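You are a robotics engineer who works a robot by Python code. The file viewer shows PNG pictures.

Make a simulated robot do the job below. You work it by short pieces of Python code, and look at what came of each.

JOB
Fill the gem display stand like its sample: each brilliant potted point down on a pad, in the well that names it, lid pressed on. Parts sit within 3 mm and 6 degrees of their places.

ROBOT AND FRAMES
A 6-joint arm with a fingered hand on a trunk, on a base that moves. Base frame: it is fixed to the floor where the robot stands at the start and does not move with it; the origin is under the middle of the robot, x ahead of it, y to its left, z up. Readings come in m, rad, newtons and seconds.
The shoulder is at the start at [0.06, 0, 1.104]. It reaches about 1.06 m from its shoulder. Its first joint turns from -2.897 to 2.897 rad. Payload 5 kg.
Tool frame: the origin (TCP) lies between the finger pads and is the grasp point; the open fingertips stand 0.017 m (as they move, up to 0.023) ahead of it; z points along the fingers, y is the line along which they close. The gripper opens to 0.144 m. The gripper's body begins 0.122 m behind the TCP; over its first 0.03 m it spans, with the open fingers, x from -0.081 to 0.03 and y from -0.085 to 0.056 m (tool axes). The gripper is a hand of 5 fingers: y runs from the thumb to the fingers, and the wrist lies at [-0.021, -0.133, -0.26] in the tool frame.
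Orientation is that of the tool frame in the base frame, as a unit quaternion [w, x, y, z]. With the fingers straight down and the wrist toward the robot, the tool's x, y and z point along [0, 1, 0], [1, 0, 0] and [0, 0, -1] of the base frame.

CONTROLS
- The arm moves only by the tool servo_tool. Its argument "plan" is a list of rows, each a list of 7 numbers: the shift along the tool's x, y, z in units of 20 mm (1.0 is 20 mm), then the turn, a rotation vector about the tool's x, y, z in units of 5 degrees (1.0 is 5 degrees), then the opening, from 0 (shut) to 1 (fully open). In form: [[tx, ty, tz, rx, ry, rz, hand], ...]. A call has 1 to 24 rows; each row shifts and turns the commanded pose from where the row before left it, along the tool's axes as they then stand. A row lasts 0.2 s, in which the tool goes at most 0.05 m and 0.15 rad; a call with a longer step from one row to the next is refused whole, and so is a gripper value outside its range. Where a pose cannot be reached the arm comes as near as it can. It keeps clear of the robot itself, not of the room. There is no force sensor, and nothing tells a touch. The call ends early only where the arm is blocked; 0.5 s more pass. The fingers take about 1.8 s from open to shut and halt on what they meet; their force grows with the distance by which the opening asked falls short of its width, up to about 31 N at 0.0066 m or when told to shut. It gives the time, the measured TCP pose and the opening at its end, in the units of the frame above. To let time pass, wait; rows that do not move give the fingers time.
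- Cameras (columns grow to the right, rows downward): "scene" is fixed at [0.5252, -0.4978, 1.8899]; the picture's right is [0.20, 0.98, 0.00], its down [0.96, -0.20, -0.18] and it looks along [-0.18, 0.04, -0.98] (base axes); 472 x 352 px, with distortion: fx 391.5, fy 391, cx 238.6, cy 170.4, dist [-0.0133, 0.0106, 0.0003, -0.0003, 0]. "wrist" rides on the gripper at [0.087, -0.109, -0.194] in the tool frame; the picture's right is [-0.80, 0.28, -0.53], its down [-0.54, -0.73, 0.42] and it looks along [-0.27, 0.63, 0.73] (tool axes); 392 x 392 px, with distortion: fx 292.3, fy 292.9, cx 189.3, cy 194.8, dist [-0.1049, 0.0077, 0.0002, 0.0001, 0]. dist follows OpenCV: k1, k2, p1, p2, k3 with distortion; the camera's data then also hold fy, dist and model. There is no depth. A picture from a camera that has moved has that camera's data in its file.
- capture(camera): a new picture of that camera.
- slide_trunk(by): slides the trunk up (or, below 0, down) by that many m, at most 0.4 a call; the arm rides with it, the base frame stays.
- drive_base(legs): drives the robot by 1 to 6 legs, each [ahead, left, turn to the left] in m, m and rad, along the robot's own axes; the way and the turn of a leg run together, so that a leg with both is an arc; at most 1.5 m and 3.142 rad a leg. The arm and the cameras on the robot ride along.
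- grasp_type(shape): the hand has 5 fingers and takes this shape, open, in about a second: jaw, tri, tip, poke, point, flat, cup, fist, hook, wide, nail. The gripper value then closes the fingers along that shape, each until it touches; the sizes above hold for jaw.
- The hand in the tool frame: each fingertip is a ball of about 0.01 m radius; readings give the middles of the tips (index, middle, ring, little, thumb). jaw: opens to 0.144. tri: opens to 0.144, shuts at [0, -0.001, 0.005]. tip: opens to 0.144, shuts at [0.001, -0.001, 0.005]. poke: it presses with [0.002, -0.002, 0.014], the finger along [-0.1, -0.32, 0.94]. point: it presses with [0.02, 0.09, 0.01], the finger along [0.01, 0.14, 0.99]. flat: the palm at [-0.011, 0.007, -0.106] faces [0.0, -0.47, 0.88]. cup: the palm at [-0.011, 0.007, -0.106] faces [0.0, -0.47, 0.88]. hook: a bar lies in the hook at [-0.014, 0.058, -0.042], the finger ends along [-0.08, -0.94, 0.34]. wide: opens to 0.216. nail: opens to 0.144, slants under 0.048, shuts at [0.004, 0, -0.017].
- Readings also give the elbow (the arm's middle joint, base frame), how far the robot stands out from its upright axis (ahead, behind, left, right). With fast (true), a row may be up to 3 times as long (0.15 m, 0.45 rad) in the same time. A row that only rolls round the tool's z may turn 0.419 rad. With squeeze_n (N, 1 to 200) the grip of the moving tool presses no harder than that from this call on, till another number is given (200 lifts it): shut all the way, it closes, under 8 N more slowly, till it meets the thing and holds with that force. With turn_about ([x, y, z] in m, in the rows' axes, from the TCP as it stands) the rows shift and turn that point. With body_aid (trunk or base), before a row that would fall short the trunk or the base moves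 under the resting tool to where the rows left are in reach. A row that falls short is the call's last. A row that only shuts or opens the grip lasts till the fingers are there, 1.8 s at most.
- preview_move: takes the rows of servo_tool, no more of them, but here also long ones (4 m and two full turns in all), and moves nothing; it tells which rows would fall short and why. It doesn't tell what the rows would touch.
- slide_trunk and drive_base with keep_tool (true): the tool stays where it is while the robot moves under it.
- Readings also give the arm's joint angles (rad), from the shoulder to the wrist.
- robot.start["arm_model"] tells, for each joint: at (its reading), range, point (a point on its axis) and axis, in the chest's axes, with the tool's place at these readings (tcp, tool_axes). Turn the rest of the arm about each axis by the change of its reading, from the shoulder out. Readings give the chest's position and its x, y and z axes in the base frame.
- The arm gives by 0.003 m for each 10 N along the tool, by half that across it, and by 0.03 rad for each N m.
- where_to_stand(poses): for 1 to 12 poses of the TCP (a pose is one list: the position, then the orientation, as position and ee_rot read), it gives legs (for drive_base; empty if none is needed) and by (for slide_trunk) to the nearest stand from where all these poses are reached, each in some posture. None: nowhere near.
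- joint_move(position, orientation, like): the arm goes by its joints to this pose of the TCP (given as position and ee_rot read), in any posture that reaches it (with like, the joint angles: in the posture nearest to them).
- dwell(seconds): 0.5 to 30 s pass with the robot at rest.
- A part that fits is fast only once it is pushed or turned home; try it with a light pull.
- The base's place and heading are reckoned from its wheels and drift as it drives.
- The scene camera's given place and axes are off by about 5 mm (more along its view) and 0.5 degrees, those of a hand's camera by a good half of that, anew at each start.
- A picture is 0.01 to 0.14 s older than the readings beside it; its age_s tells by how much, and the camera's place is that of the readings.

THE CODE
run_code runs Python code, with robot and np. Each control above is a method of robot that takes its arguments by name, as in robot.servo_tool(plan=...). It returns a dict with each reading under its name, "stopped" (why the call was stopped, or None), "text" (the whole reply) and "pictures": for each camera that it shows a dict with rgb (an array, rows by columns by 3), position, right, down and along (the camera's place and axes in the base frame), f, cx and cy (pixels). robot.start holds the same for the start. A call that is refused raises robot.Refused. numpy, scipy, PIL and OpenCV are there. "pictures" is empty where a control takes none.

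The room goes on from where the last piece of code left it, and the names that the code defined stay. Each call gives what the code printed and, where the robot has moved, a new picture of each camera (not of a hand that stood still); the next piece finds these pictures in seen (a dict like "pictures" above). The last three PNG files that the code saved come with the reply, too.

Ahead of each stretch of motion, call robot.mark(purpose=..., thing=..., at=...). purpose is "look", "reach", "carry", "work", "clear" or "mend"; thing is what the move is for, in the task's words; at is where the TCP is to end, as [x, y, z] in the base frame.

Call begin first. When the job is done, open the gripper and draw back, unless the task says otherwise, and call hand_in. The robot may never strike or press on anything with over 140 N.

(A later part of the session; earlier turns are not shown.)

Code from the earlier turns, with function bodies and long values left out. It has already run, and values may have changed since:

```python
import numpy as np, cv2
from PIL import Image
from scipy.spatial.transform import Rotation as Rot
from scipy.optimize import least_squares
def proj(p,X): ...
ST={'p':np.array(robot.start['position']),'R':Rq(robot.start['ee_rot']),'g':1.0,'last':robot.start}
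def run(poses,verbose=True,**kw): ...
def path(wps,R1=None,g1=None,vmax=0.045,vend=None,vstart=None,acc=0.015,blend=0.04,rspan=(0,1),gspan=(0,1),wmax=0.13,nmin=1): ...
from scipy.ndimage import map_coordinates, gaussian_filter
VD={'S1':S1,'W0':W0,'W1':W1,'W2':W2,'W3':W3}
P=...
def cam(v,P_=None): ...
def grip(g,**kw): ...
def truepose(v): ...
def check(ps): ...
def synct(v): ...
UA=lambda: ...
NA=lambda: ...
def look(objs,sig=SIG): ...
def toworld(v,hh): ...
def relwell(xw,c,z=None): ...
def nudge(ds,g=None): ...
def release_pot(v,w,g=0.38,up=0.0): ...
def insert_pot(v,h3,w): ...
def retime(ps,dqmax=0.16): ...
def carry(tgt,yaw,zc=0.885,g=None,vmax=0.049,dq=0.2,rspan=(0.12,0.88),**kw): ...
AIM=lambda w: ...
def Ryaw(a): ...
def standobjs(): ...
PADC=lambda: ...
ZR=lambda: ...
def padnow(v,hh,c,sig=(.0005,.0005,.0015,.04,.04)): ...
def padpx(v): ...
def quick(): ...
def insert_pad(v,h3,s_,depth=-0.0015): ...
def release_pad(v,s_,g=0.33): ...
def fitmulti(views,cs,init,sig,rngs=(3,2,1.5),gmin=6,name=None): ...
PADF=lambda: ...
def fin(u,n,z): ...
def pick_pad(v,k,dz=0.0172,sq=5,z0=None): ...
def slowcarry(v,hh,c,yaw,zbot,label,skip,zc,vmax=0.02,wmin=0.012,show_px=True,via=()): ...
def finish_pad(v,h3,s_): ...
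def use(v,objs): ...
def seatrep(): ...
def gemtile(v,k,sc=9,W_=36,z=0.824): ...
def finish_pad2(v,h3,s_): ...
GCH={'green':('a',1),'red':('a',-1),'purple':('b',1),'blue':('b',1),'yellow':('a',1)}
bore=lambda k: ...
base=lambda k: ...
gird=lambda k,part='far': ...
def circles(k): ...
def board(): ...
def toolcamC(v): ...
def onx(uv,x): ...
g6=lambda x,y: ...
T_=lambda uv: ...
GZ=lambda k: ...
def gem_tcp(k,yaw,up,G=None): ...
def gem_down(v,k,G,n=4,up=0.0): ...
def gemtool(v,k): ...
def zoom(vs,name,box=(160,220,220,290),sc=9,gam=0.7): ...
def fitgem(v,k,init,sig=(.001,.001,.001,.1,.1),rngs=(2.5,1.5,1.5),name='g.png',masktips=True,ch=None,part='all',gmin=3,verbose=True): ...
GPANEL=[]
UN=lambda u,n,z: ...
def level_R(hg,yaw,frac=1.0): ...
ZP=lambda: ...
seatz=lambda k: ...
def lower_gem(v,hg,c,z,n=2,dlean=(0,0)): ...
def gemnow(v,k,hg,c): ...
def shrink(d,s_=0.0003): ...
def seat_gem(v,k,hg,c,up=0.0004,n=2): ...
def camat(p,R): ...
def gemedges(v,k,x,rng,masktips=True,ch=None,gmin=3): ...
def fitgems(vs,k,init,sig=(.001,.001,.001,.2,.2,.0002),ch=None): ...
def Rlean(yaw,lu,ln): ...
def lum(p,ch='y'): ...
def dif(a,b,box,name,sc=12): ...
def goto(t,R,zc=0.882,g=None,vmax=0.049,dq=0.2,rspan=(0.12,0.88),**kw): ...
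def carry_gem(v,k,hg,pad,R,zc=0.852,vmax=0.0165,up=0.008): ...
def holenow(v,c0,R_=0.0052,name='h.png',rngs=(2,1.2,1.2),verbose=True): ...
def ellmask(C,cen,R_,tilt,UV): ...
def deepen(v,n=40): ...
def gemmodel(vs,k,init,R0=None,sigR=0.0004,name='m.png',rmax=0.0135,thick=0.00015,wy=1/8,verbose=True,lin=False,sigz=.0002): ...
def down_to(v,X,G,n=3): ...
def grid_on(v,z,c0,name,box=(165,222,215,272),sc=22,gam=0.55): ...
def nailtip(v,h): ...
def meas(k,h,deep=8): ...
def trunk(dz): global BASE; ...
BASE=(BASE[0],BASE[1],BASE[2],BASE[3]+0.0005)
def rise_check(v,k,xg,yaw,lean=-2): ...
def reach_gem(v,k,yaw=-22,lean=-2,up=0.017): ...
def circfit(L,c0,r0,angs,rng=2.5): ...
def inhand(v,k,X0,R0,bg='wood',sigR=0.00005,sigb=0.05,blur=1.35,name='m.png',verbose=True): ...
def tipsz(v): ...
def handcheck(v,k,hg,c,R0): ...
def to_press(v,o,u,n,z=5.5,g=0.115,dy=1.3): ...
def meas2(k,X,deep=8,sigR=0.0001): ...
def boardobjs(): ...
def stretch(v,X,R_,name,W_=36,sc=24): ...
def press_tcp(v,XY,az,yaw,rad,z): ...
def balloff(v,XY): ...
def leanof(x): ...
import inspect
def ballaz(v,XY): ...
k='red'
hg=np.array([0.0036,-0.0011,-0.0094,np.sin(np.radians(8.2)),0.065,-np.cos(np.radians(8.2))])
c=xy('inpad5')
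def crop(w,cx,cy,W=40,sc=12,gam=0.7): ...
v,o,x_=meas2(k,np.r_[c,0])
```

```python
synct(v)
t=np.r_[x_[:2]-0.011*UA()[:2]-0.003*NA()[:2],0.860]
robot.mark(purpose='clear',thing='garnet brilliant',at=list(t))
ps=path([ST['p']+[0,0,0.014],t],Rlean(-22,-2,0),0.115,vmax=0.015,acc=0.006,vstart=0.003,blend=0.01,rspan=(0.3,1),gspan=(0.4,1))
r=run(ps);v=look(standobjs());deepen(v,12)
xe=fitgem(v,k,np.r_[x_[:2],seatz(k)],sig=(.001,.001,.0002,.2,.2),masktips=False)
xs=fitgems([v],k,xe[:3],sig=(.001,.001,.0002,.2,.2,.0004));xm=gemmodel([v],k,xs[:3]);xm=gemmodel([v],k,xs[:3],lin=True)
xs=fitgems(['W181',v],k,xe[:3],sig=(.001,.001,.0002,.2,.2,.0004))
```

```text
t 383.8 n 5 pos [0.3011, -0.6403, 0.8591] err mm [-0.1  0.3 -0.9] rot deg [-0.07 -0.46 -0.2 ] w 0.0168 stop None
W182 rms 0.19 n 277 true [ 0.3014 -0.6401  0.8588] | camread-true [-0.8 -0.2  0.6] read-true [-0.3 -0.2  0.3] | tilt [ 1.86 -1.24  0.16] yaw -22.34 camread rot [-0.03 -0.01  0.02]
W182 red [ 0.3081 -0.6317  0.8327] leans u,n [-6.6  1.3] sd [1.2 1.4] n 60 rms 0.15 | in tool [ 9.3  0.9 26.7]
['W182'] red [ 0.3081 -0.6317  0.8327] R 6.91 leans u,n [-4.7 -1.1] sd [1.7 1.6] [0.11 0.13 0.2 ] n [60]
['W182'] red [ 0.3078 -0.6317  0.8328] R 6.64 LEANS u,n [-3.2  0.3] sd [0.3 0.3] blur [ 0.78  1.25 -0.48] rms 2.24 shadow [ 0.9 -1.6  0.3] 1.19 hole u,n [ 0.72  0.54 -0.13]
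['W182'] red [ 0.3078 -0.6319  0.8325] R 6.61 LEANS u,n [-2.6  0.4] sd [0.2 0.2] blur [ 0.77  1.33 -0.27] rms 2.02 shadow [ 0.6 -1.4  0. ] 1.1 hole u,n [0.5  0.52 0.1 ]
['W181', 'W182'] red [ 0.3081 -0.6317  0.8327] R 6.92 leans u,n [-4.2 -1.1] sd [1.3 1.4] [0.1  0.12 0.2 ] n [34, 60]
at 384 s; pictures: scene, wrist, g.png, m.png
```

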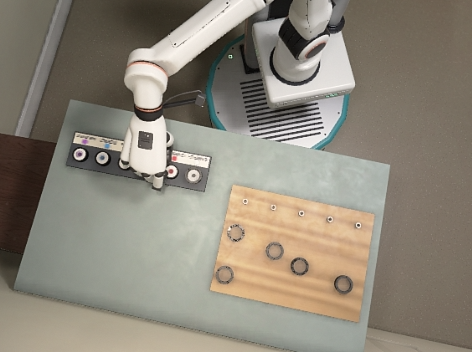

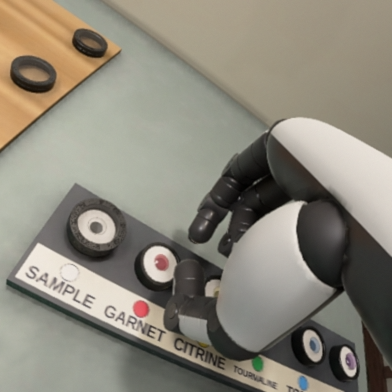

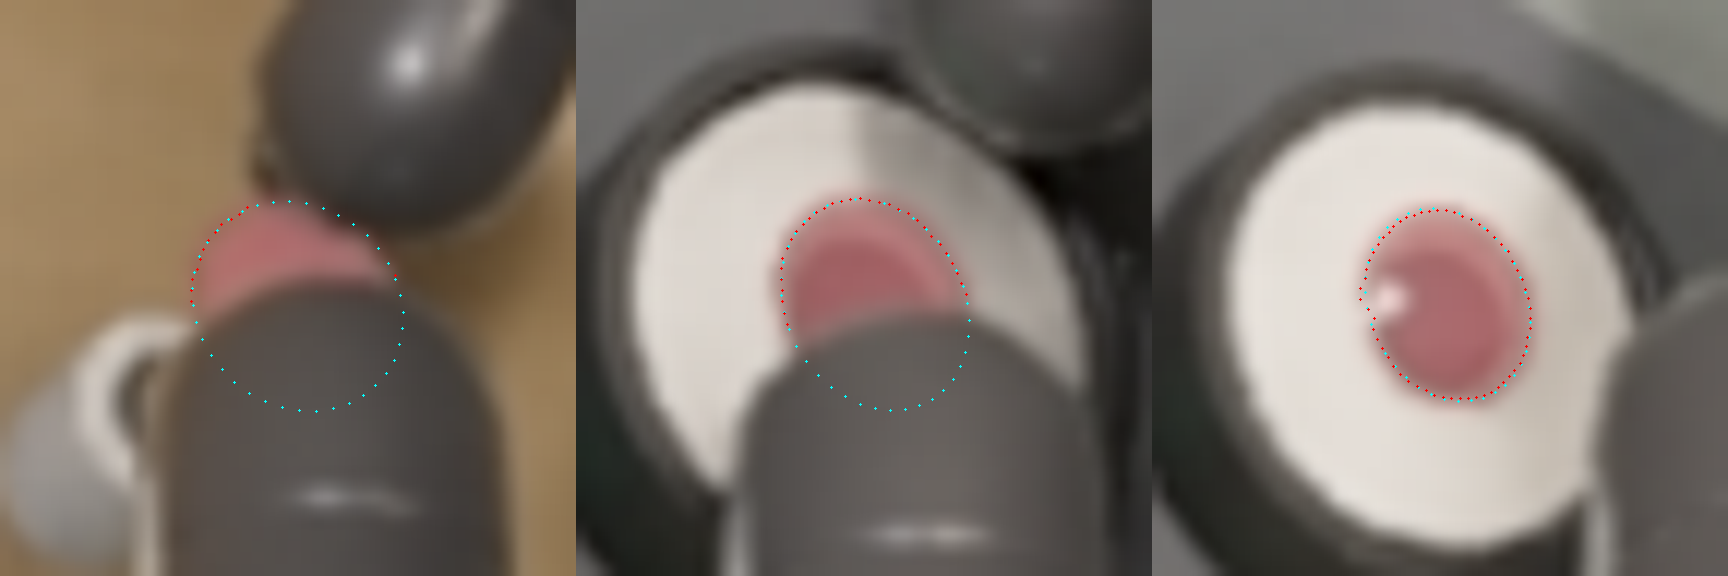

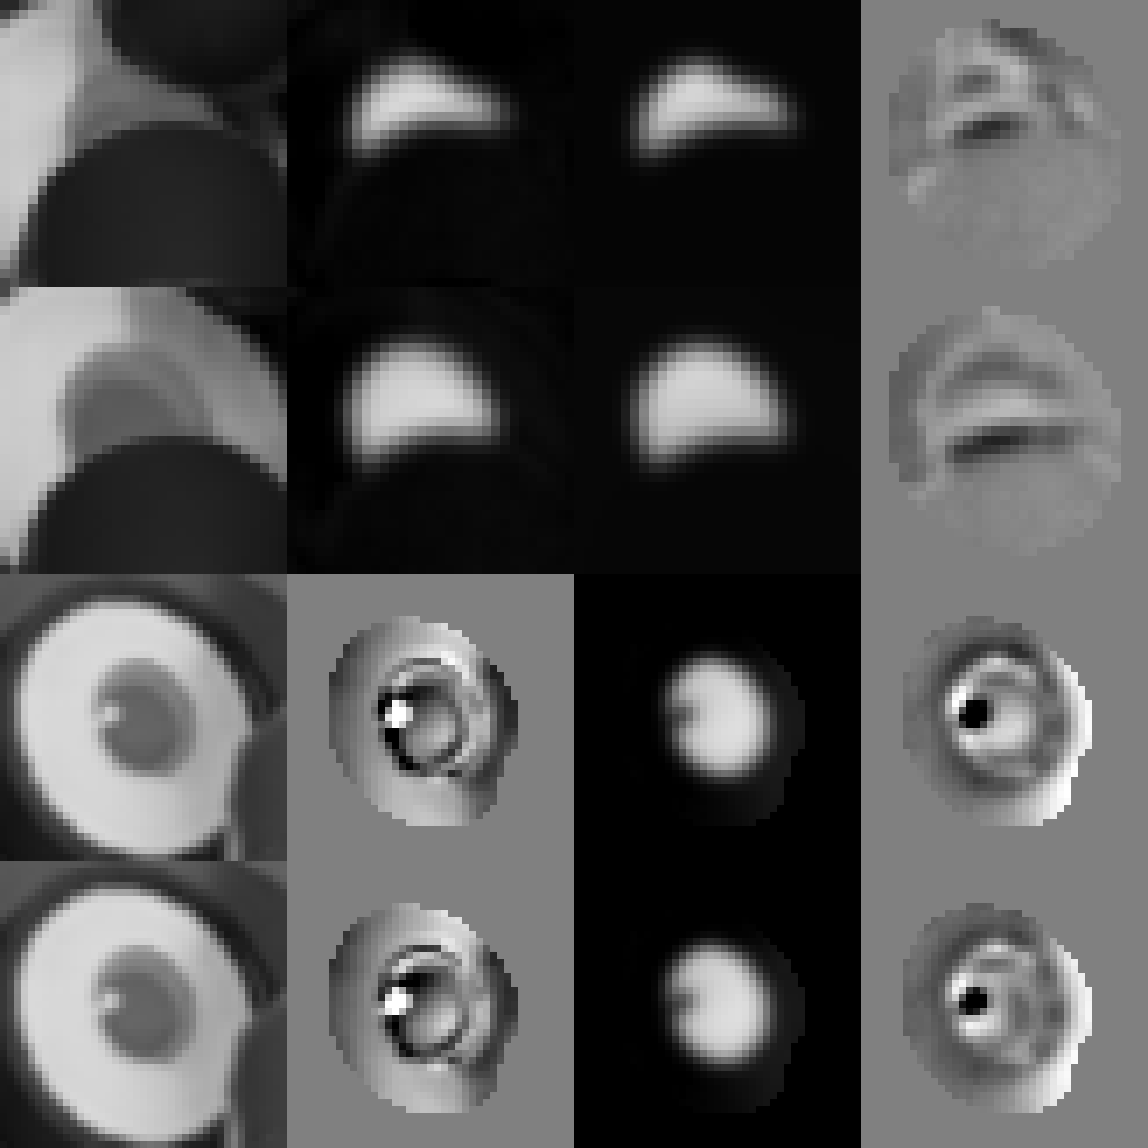

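```python
print(GCH)
def lumfit(vs,k,init,R0=None,sigR=0.0004,sigz=0.0002,chan=(0.299,0.587,0.114),skip=None,name='g.png',verbose=True,gam=1.0):
    """girdle from the outer luminance edge; edge = point half way between the level just inside and just outside"""
    R0=R0 or P[k+'R'];x=np.r_[init[:3],0,0,R0];x0=x.copy();sig=np.array([.001,.001,sigz,.3,.3,sigR])
    pts=lambda x,a:x[:3]+np.c_[x[5]*np.cos(a),x[5]*np.sin(a),0*a]@Rot.from_rotvec([x[3],x[4],0]).as_matrix().T
    for rng in (1.5,1.0,1.0):
        E=[]
        for v in vs:
            p=VD[v];C=cam(v);L=(np.clip(p['rgbf'],0,255)/255)**gam@np.array(chan)*255;tp,tR=truepose(v)
            ang=np.linspace(0,2*np.pi,72,endpoint=False);uv=proj(C,pts(x,ang));tg=proj(C,pts(x,ang+1e-3))-uv
            nr=np.c_[tg[:,1],-tg[:,0]];nr/=np.linalg.norm(nr,axis=1)[:,None];nr*=np.sign(((uv-uv.mean(0))*nr).sum(1))[:,None]
            th=proj(C,tp+tR@p['tips'][4]);ix=proj(C,tp+tR@p['tips'][0])
            ok=(np.linalg.norm(uv-th,axis=1)>17.5)&~((uv[:,1]>th[1])&(np.abs(uv[:,0]-th[0])<17.5))&(np.linalg.norm(uv-ix,axis=1)>15)
            if skip is not None: ok&=~skip(v,uv)
            ts=np.arange(-rng-.5,rng+.51,0.05);sp=uv[:,None,:]+ts[None,:,None]*nr[:,None,:]
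            I=map_coordinates(L,[sp[...,1],sp[...,0]],order=3);G=I[:,20:]-I[:,:-20];tm=ts[10:-10];j=G.argmax(1);ok&=(j>0)&(j<len(tm)-1)&(G.max(1)>3)
            E.append((C,ang[ok],(uv+tm[j][:,None]*nr)[ok],nr[ok]))
        so=least_squares(lambda x:np.concatenate([((proj(C,pts(x,a))-u)*n).sum(1)/0.25 for C,a,u,n in E]+[(x-x0)/sig]),x,loss='soft_l1',x_scale=[.001,.001,.001,.03,.03,.001]);x=so.x
    sd=np.sqrt(np.diag(np.linalg.inv(so.jac.T@so.jac)));ax=np.array([x[4],-x[3],0])
    if verbose: print(vs,k,x[:3].round(4),'R',round(x[5]*1e3,2),'leans u,n',np.degrees([ax@UA(),ax@NA()]).round(1),'sd',np.degrees(sd[3:5]).round(1),'n',[len(e[1]) for e in E],'rms px',round(0.25*np.sqrt(np.mean(so.fun[:-6]**2)),2))
    if name:
        for v,(C,a,u,n) in zip(vs,E):
            cc=proj(C,x[:3]).astype(int);W_=48;x0_,y0_=np.clip(cc-W_//2,0,392-W_);sc=12
            I=np.array(Image.fromarray((255*(np.clip(VD[v]['rgbf'][y0_:y0_+W_,x0_:x0_+W_],0,255)/255)**0.75).astype(np.uint8)).resize((W_*sc,W_*sc),Image.BICUBIC));T=lambda uv:np.round(((uv-[x0_,y0_]+.5)*sc-.5)).astype(int)
            for q in T(proj(C,pts(x,np.linspace(0,2*np.pi,40)))): cv2.circle(I,(int(q[0]),int(q[1])),1,(0,255,255),-1)
            for q in T(u): cv2.circle(I,(int(q[0]),int(q[1])),1,(0,0,255),-1)
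            GPANEL.append(I)
        Image.fromarray(np.hstack(GPANEL[-3:])).save(name)
    return x
Lw=lum(VD[v]);cc=proj(cam(v),xs[:3]).astype(int);sub=Lw[cc[1]-4:cc[1]+5,cc[0]-6:cc[0]+1];j=np.unravel_index(sub.argmax(),sub.shape);hl=np.array([cc[0]-6+j[1],cc[1]-4+j[0]]);print(hl)
sk=lambda w,uv:(np.linalg.norm(uv-hl,axis=1)<4)&(w==v)
for gam in (1,2.2):
    xl=lumfit([v],k,xs[:3],skip=sk,gam=gam,name=None)
    xl=lumfit(['W181',v],k,xs[:3],skip=sk,gam=gam)
```

```text
{'green': ('a', 1), 'red': ('a', -1), 'purple': ('m', -1), 'blue': ('B', -1), 'yellow': ('B', 1)}
[156 262]
['W182'] red [ 0.308  -0.6319  0.8327] R 7.39 leans u,n [-6.  -0.8] sd [1.2 0.9] n [61] rms px 0.11
['W181', 'W182'] red [ 0.308  -0.6317  0.8327] R 7.4 leans u,n [-4.2 -0.7] sd [0.9 0.8] n [37, 61] rms px 0.15
['W182'] red [ 0.3079 -0.6318  0.8327] R 7.49 leans u,n [-5.6 -1.9] sd [1.2 1. ] n [62] rms px 0.11
['W181', 'W182'] red [ 0.3079 -0.6317  0.8327] R 7.51 leans u,n [-4.3 -1.5] sd [0.9 0.8] n [38, 62] rms px 0.14
at 384 s; pictures: g.png
```

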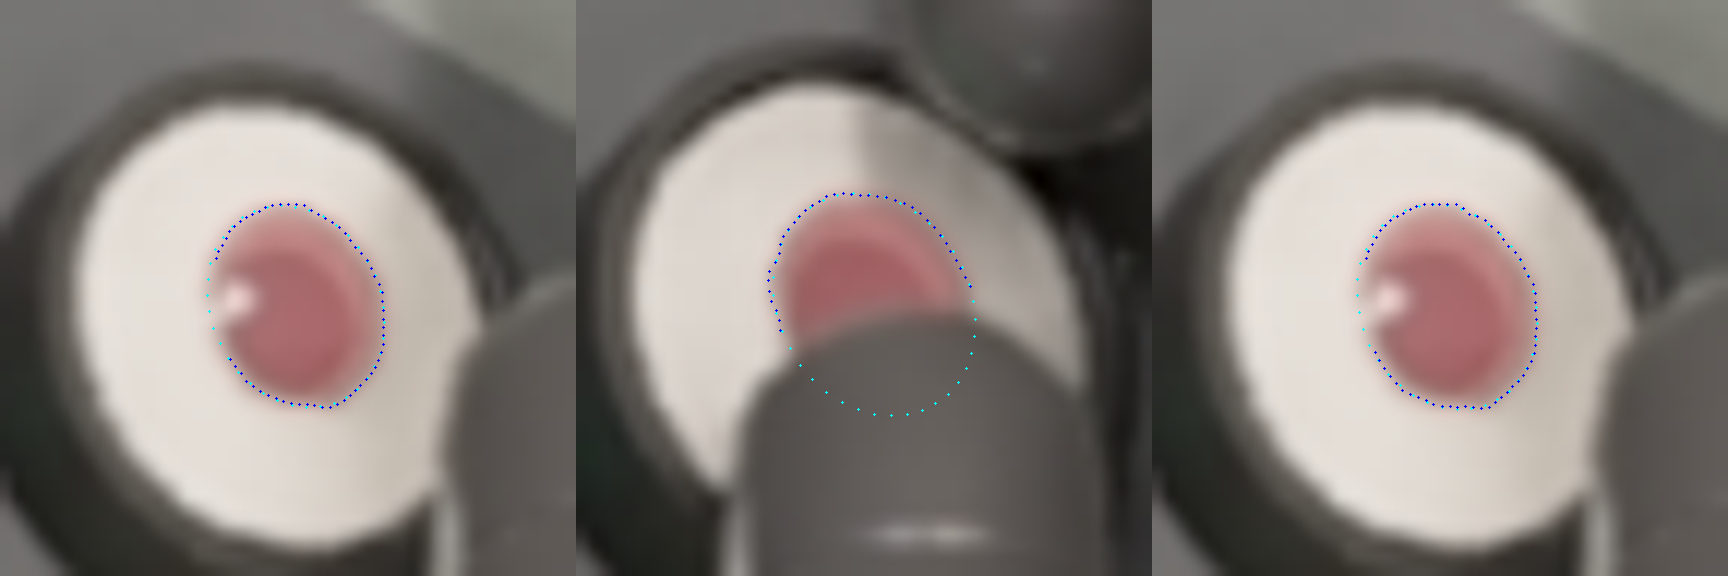

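```python
synct(v)
t,Rp=press_tcp(v,xl[:2],55,40,0.0054,0.0056)
ps=path([t+[0,0,0.010],t],Rp,0.115,vmax=0.012,acc=0.006,vstart=0.004,vend=0.003,blend=0.01,rspan=(0,0.8))
assert check(ps)
robot.mark(purpose='work',thing='garnet brilliant, press it upright',at=list(t))
r=run(ps)
v,o,x_=meas2(k,xl);ballaz(v,x_[:2])
xl2=lumfit([v],k,x_[:3],R0=0.0074,sigR=0.0001)
```

```text
16 every row is in reach | min q6 1.05 max dq [0.01 0.05 0.   0.07 0.06 0.11 0.13]
t 387.3 n 16 pos [0.3018, -0.6386, 0.8318] err mm [-1.6  0.3  0.5] rot deg [-0.2   0.3   0.46] w 0.0168 stop None
W183 rms 0.2 n 157 true [ 0.3031 -0.6393  0.8318] | camread-true [0.8 0.5 0.7] read-true [-1.3  0.7  0. ] | tilt [-0.05  0.28  0.01] yaw 40.31 camread rot [ 0.01 -0.05  0.04]
   centre from pad start 0.32 0.31 R 7.16 LEAN model [-4.3 -0.8] edges [-4.8 -0.9]
nail tip from hole u,n, above pad [ 5.4 -0.2  6. ]
index az 57 rad 9.5 h 18.3 | thumb az -141 rad 29.3 h 17.5 | 
['W183'] red [ 0.308  -0.6316  0.8327] R 7.42 leans u,n [-5.5 -1.2] sd [2.4 3.4] n [32] rms px 0.09
at 387 s; pictures: scene, wrist, m.png, g.png
```

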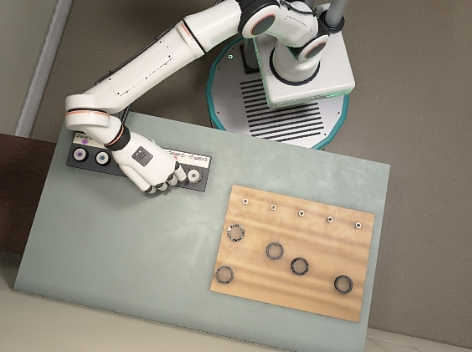

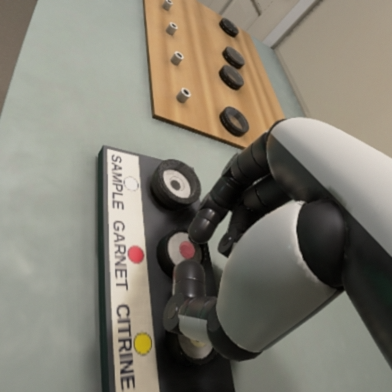

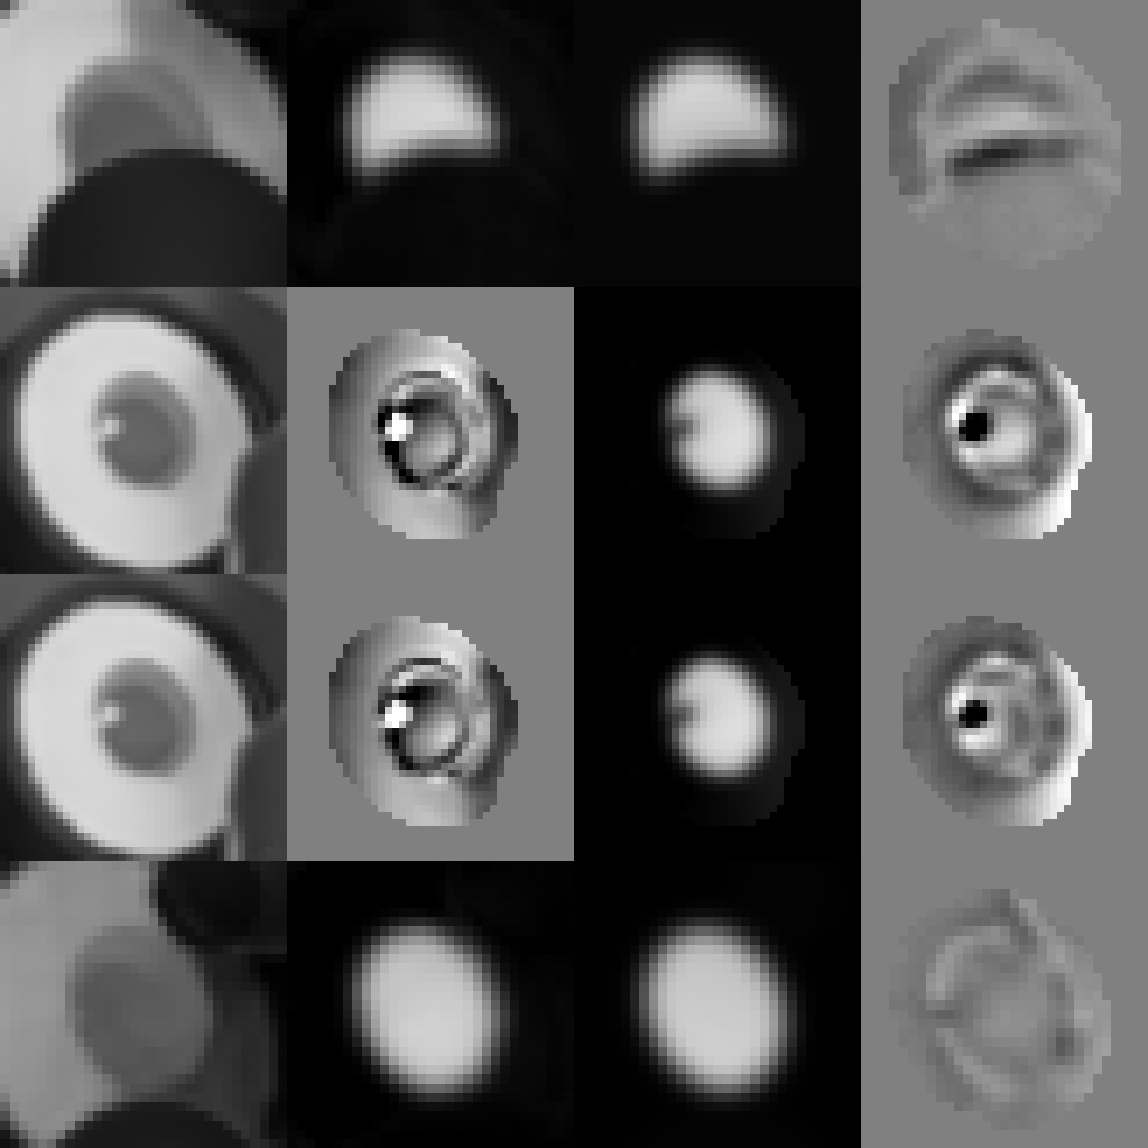

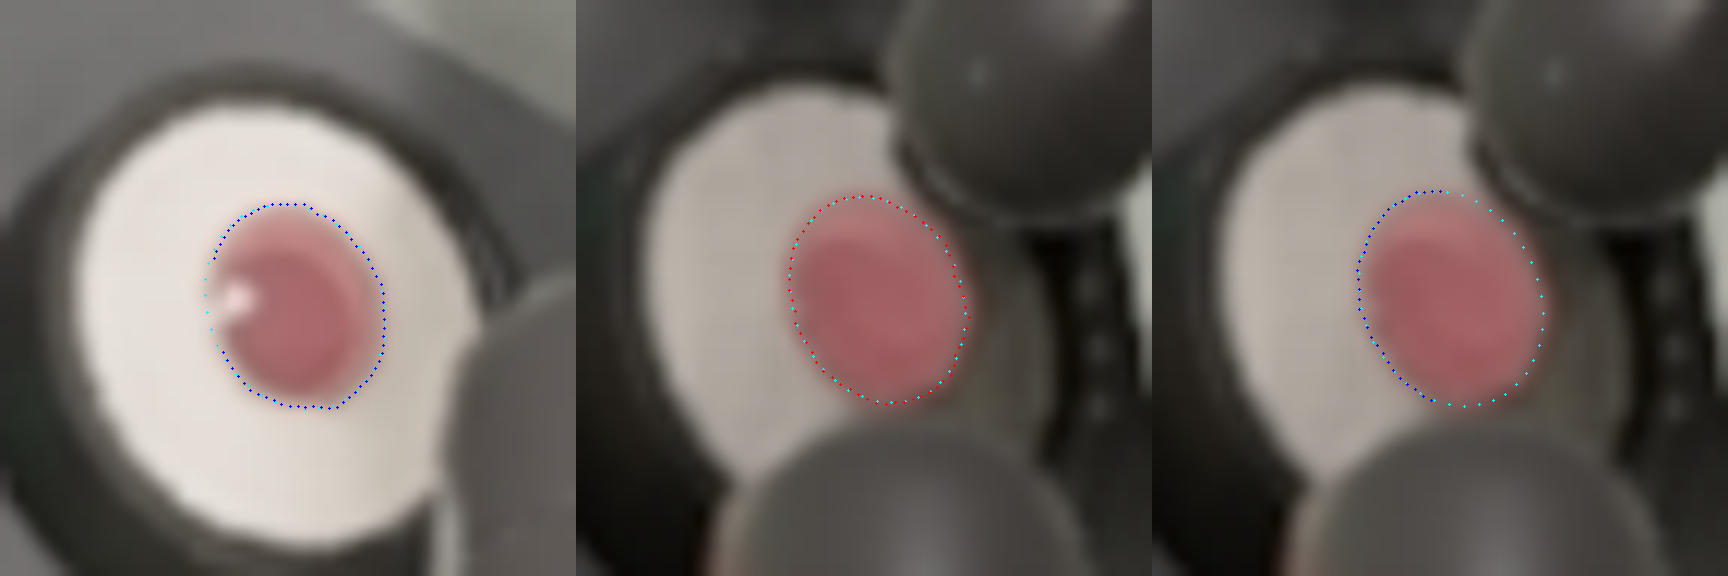

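```python
r=trunk(-2.9)
v,o,x_=meas2(k,x_);ballaz(v,x_[:2])
```

```text
W184 rms 0.19 n 160 true [ 0.3037 -0.6393  0.8286] | camread-true [0.3 0.7 0.5] read-true [-0.3 -0.5 -0.5] | tilt [-0.04  0.28  0.01] yaw 40.31 camread rot [ 0.03 -0.06  0.05]
   centre from pad start 0.36 0.25 R 7.17 LEAN model [-4.8 -1.4] edges [-4.  -2.7]
nail tip from hole u,n, above pad [5.5 0.4 2.9]
index az 53 rad 9.8 h 15.2 | thumb az -140 rad 28.9 h 14.4 |
at 388 s; pictures: scene, wrist, m.png, g.png
```

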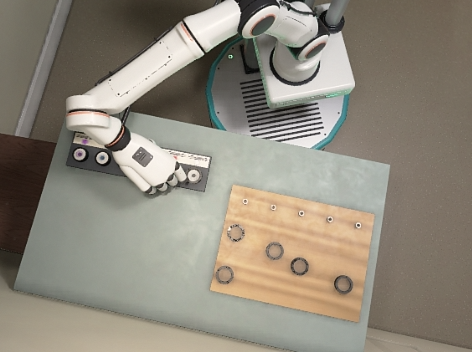

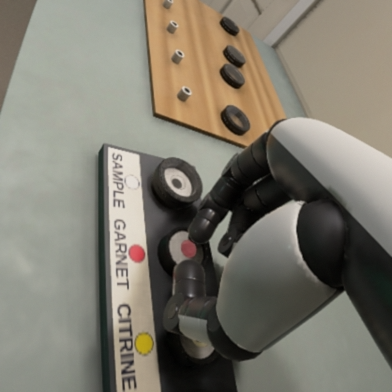

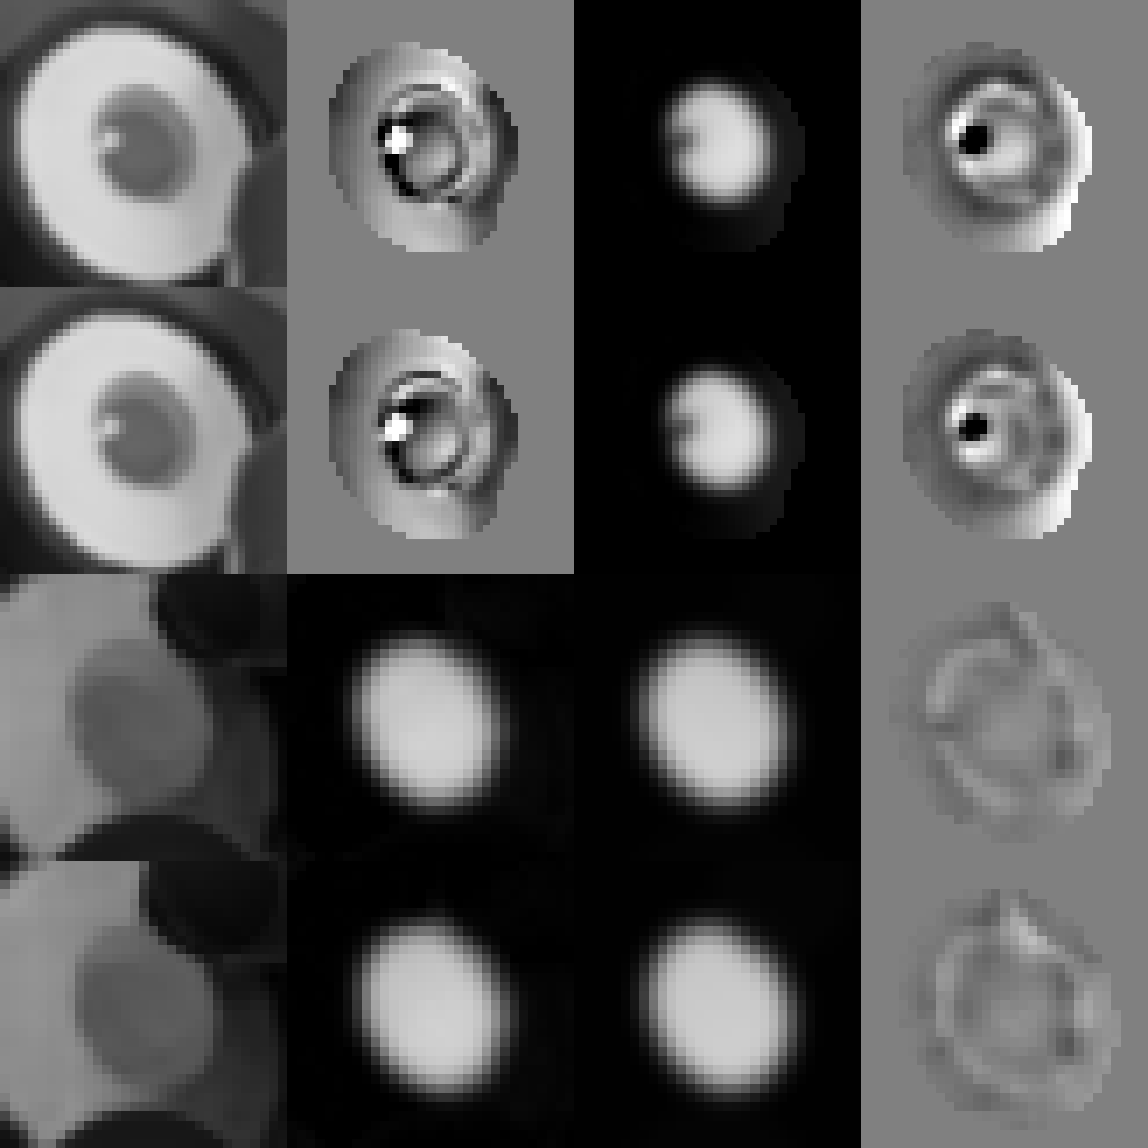

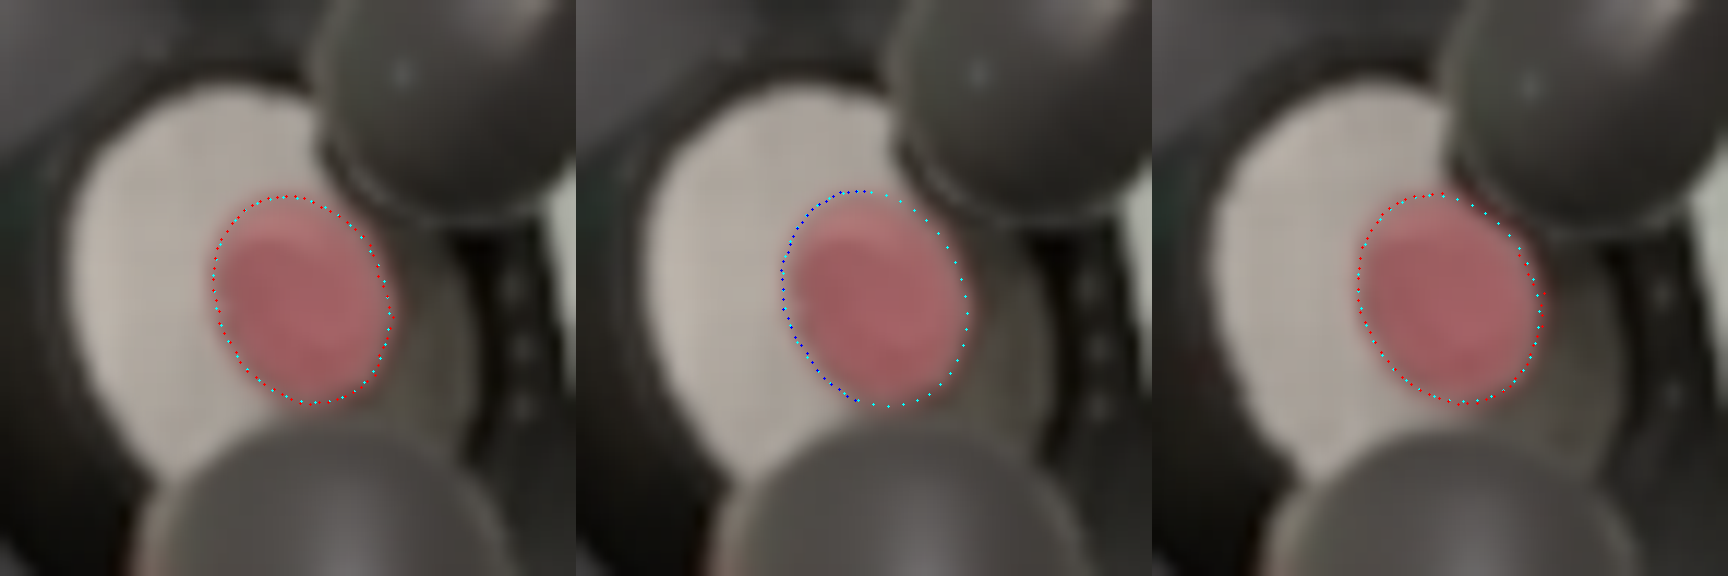

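```python
r=trunk(-0.6)
v,o,x_=meas2(k,x_);ballaz(v,x_[:2])
```

```text
W185 rms 0.21 n 159 true [ 0.3036 -0.6392  0.8291] | camread-true [0.2 0.7 0.5] read-true [-0.3 -0.4 -0.6] | tilt [-0.11  0.24  0.  ] yaw 40.28 camread rot [ 0.03 -0.06  0.06]
   centre from pad start 0.36 0.29 R 7.17 LEAN model [-4.8 -1.1] edges [-6.7 -4.1]
nail tip from hole u,n, above pad [5.6 0.2 3.4]
index az 54 rad 9.9 h 15.7 | thumb az -140 rad 28.9 h 14.9 |
at 389 s; pictures: scene, wrist, m.png, g.png
```

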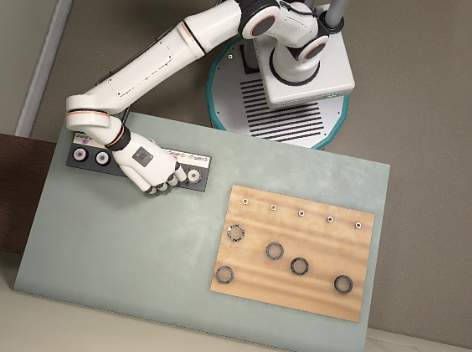

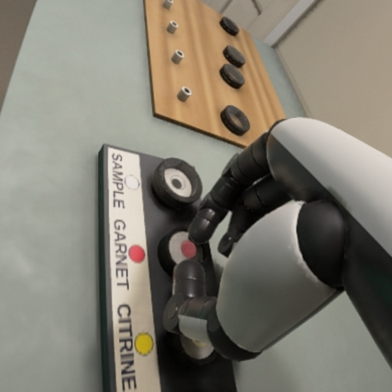

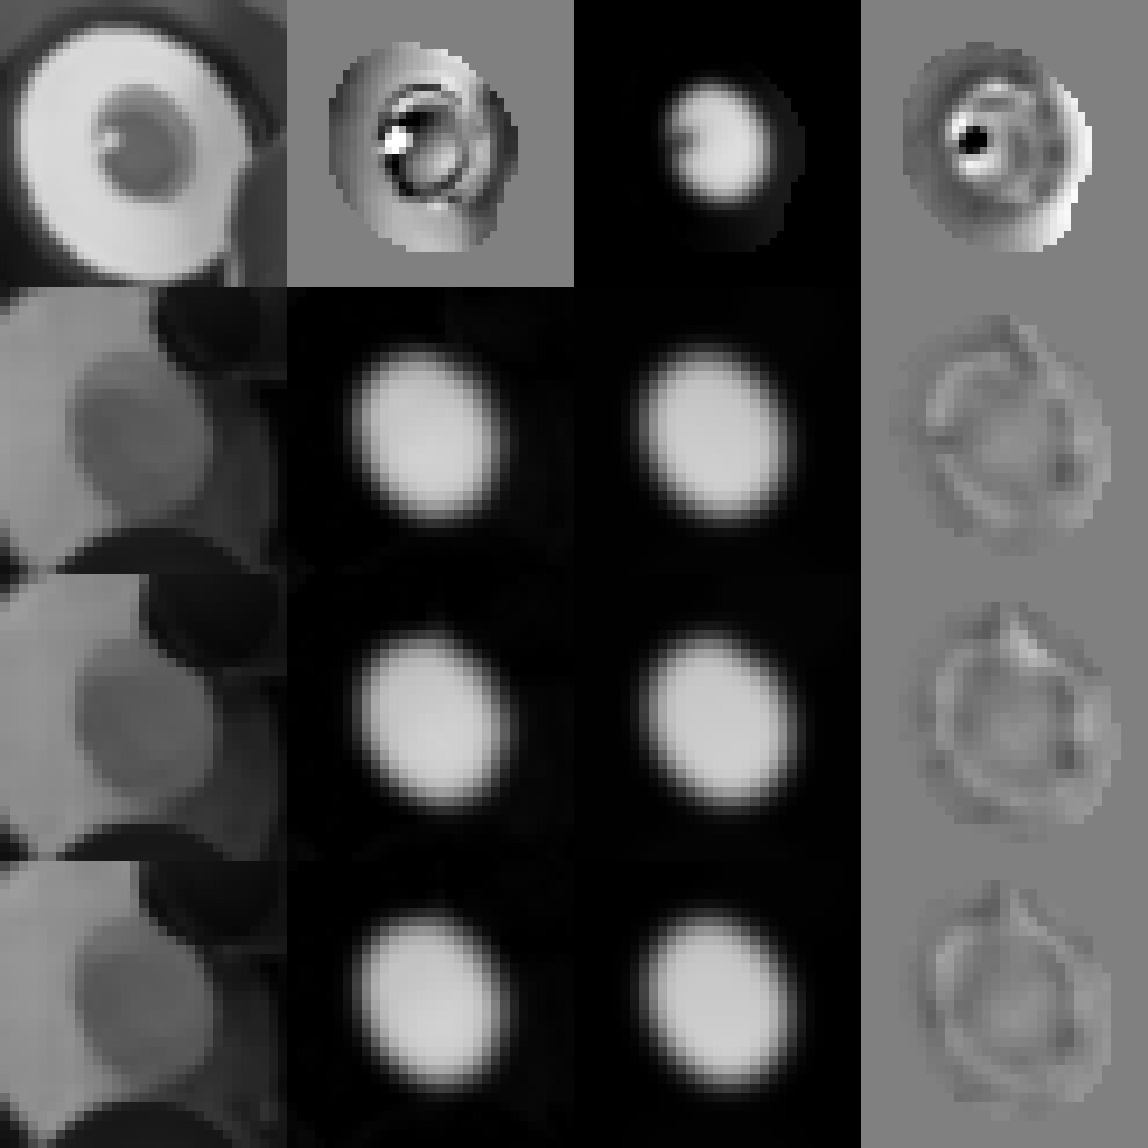

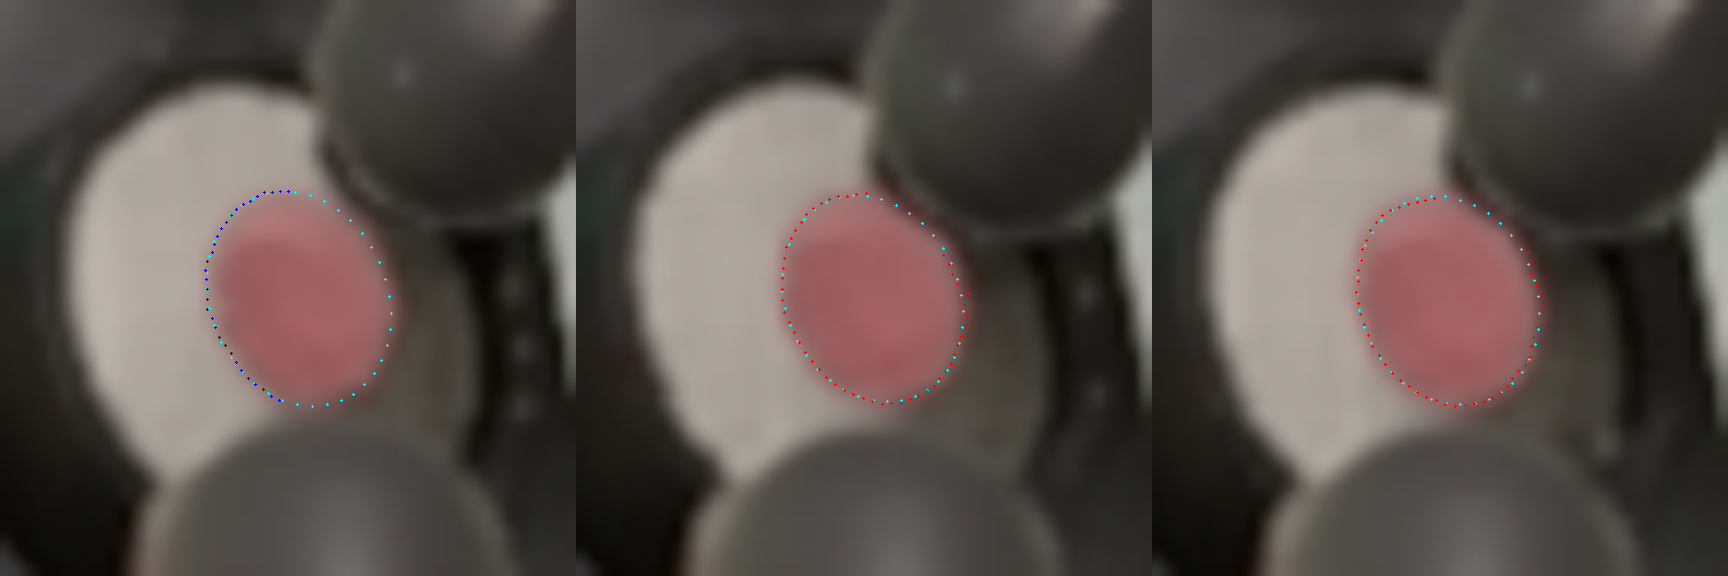

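```python
for w in ['W183','W184','W185']:
    p=VD[w];print(w,p['q'],p['tp'],truepose(w)[0].round(4))
print(r['chest position'],r['trunk travel left (down, up)'],r['time'],BASE)
w=look(standobjs());print(VD[w]['q'],VD[w]['tp'])
```

```text
W183 [ 1.203  0.48   0.     1.309  0.014  1.979 -2.62 ] [ 0.3018 -0.6386  0.8318] [ 0.3031 -0.6393  0.8318]
W184 [ 1.203  0.482  0.     1.314  0.017  1.97  -2.618] [ 0.3034 -0.6398  0.8281] [ 0.3037 -0.6393  0.8286]
W185 [ 1.203  0.478  0.     1.307  0.014  1.979 -2.616] [ 0.3033 -0.6396  0.8285] [ 0.3036 -0.6392  0.8291]
[-0.0751, -0.1858, 0.8347] [-0.244, 0.346] 388.6 (-0.075, -0.1849, 0.001, 0.8345199999999996)
W186 rms 0.2 n 159 true [ 0.3036 -0.6392  0.8291] | camread-true [0.2 0.7 0.5] read-true [-0.3 -0.4 -0.6] | tilt [-0.11  0.24  0.  ] yaw 40.28 camread rot [ 0.03 -0.06  0.06]
[ 1.203  0.478  0.     1.307  0.014  1.979 -2.616] [ 0.3033 -0.6396  0.8285]
at 389 s; pictures: none, as the robot has not moved
```

```python
r=trunk(+0.25);r=trunk(-0.6)
v,o,x_=meas2(k,x_);ballaz(v,x_[:2]);print(VD[v]['q'],r['chest position'])
```

```text
W187 rms 0.21 n 160 true [ 0.3032 -0.639   0.8277] | camread-true [-0.6  0.4  0.5] read-true [ 0.   0.4 -0.4] | tilt [0.03 0.32 0.02] yaw 40.32 camread rot [ 0.03 -0.04  0.04]
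   centre from pad start 0.26 0.23 R 7.17 LEAN model [-4.3 -0.6] edges [-3.6 -1.2]
nail tip from hole u,n, above pad [ 5.6 -0.2  2. ]
index az 57 rad 9.8 h 14.3 | thumb az -141 rad 29.0 h 13.4 | 
[ 1.203  0.478  0.     1.311  0.014  1.977 -2.618] [-0.0751, -0.1859, 0.8348]
at 390 s; pictures: scene, wrist, m.png, g.png
```

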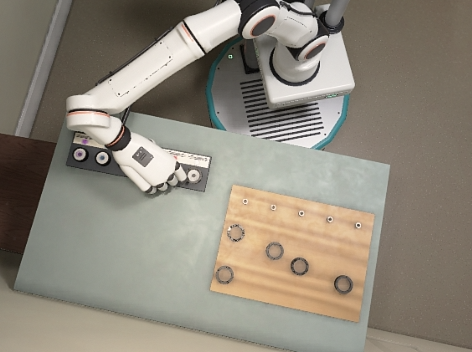

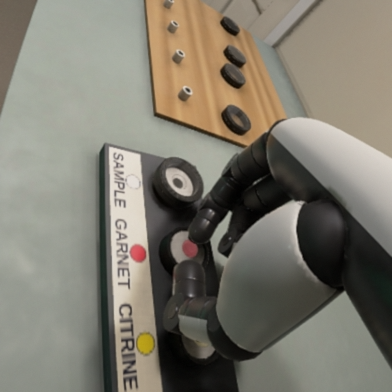

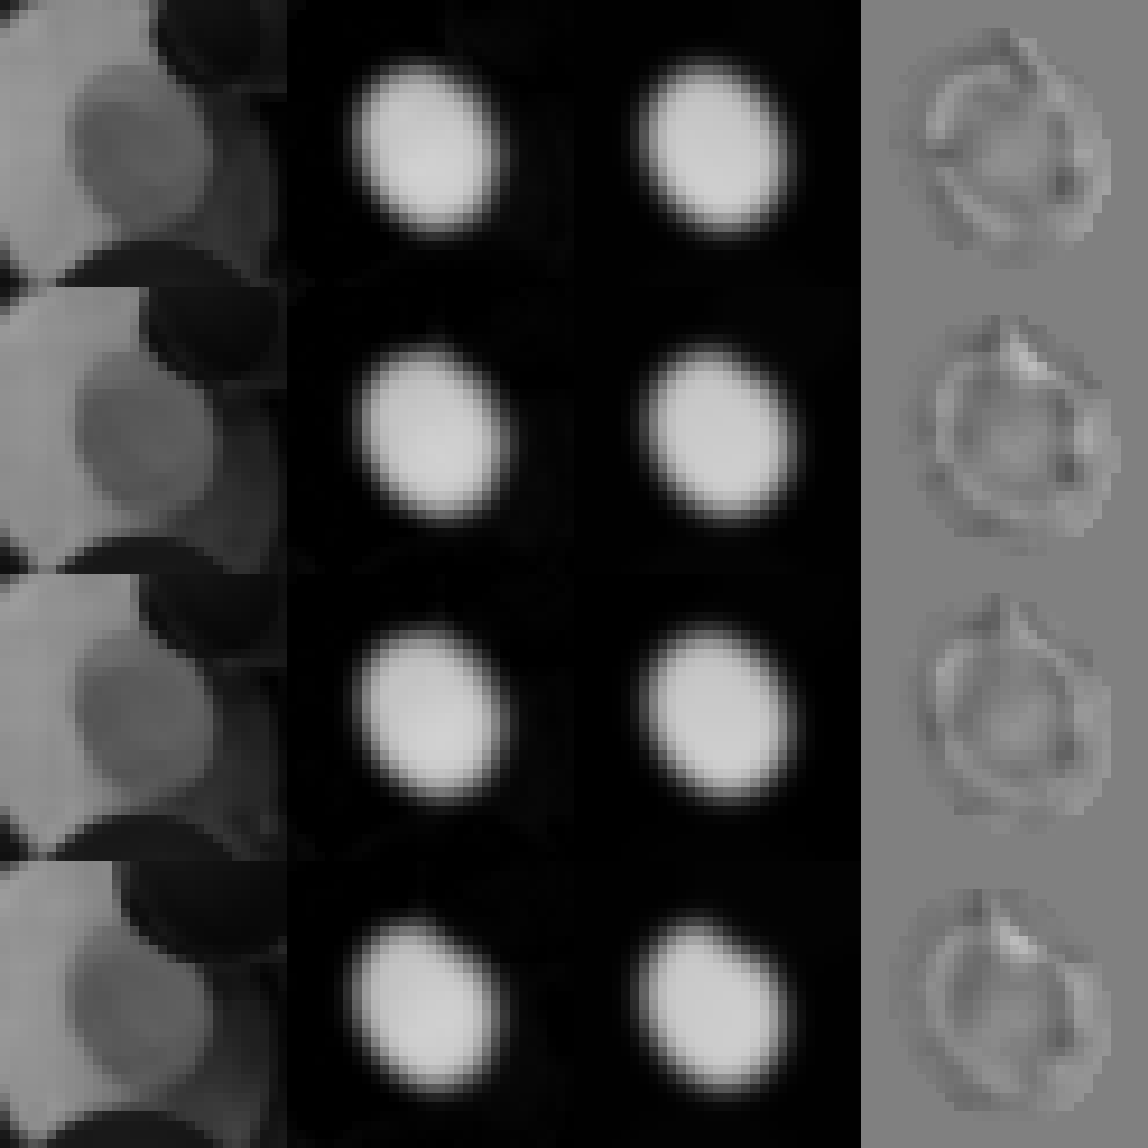

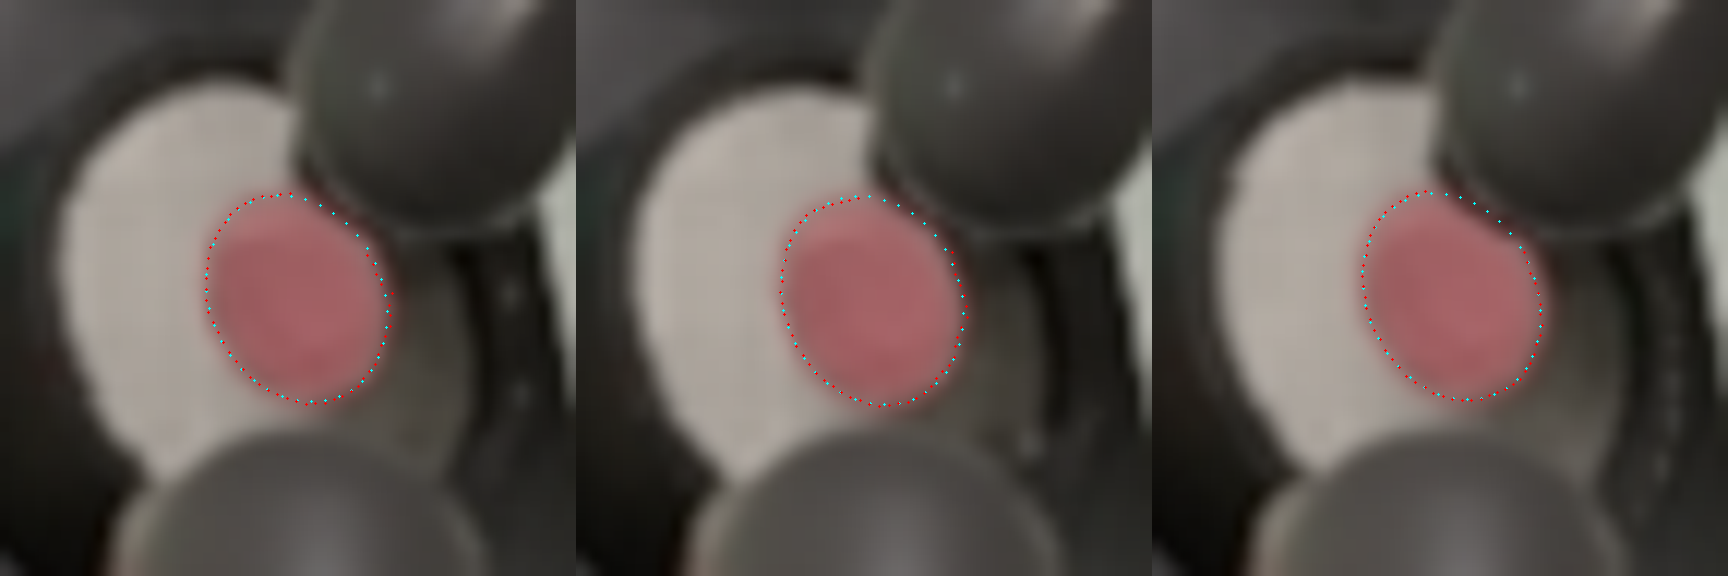

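```python
synct(v);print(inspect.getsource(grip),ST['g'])
r=run(grip(0.105));print(r['fingertips'][0],r['fingertips'][4])
v,o,x_=meas2(k,x_);ballaz(v,x_[:2])
```

```text
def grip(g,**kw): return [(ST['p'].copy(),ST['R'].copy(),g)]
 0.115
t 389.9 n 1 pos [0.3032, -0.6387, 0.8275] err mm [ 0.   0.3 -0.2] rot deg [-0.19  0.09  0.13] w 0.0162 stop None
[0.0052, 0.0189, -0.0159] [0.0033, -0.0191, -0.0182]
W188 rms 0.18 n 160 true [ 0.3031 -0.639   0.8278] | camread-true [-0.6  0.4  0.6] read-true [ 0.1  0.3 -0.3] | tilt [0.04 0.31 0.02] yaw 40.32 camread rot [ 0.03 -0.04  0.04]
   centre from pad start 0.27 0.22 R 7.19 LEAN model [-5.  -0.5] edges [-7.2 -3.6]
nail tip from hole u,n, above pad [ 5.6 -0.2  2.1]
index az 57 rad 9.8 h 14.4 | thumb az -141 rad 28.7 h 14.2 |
at 390 s; pictures: scene, wrist, m.png, g.png
```

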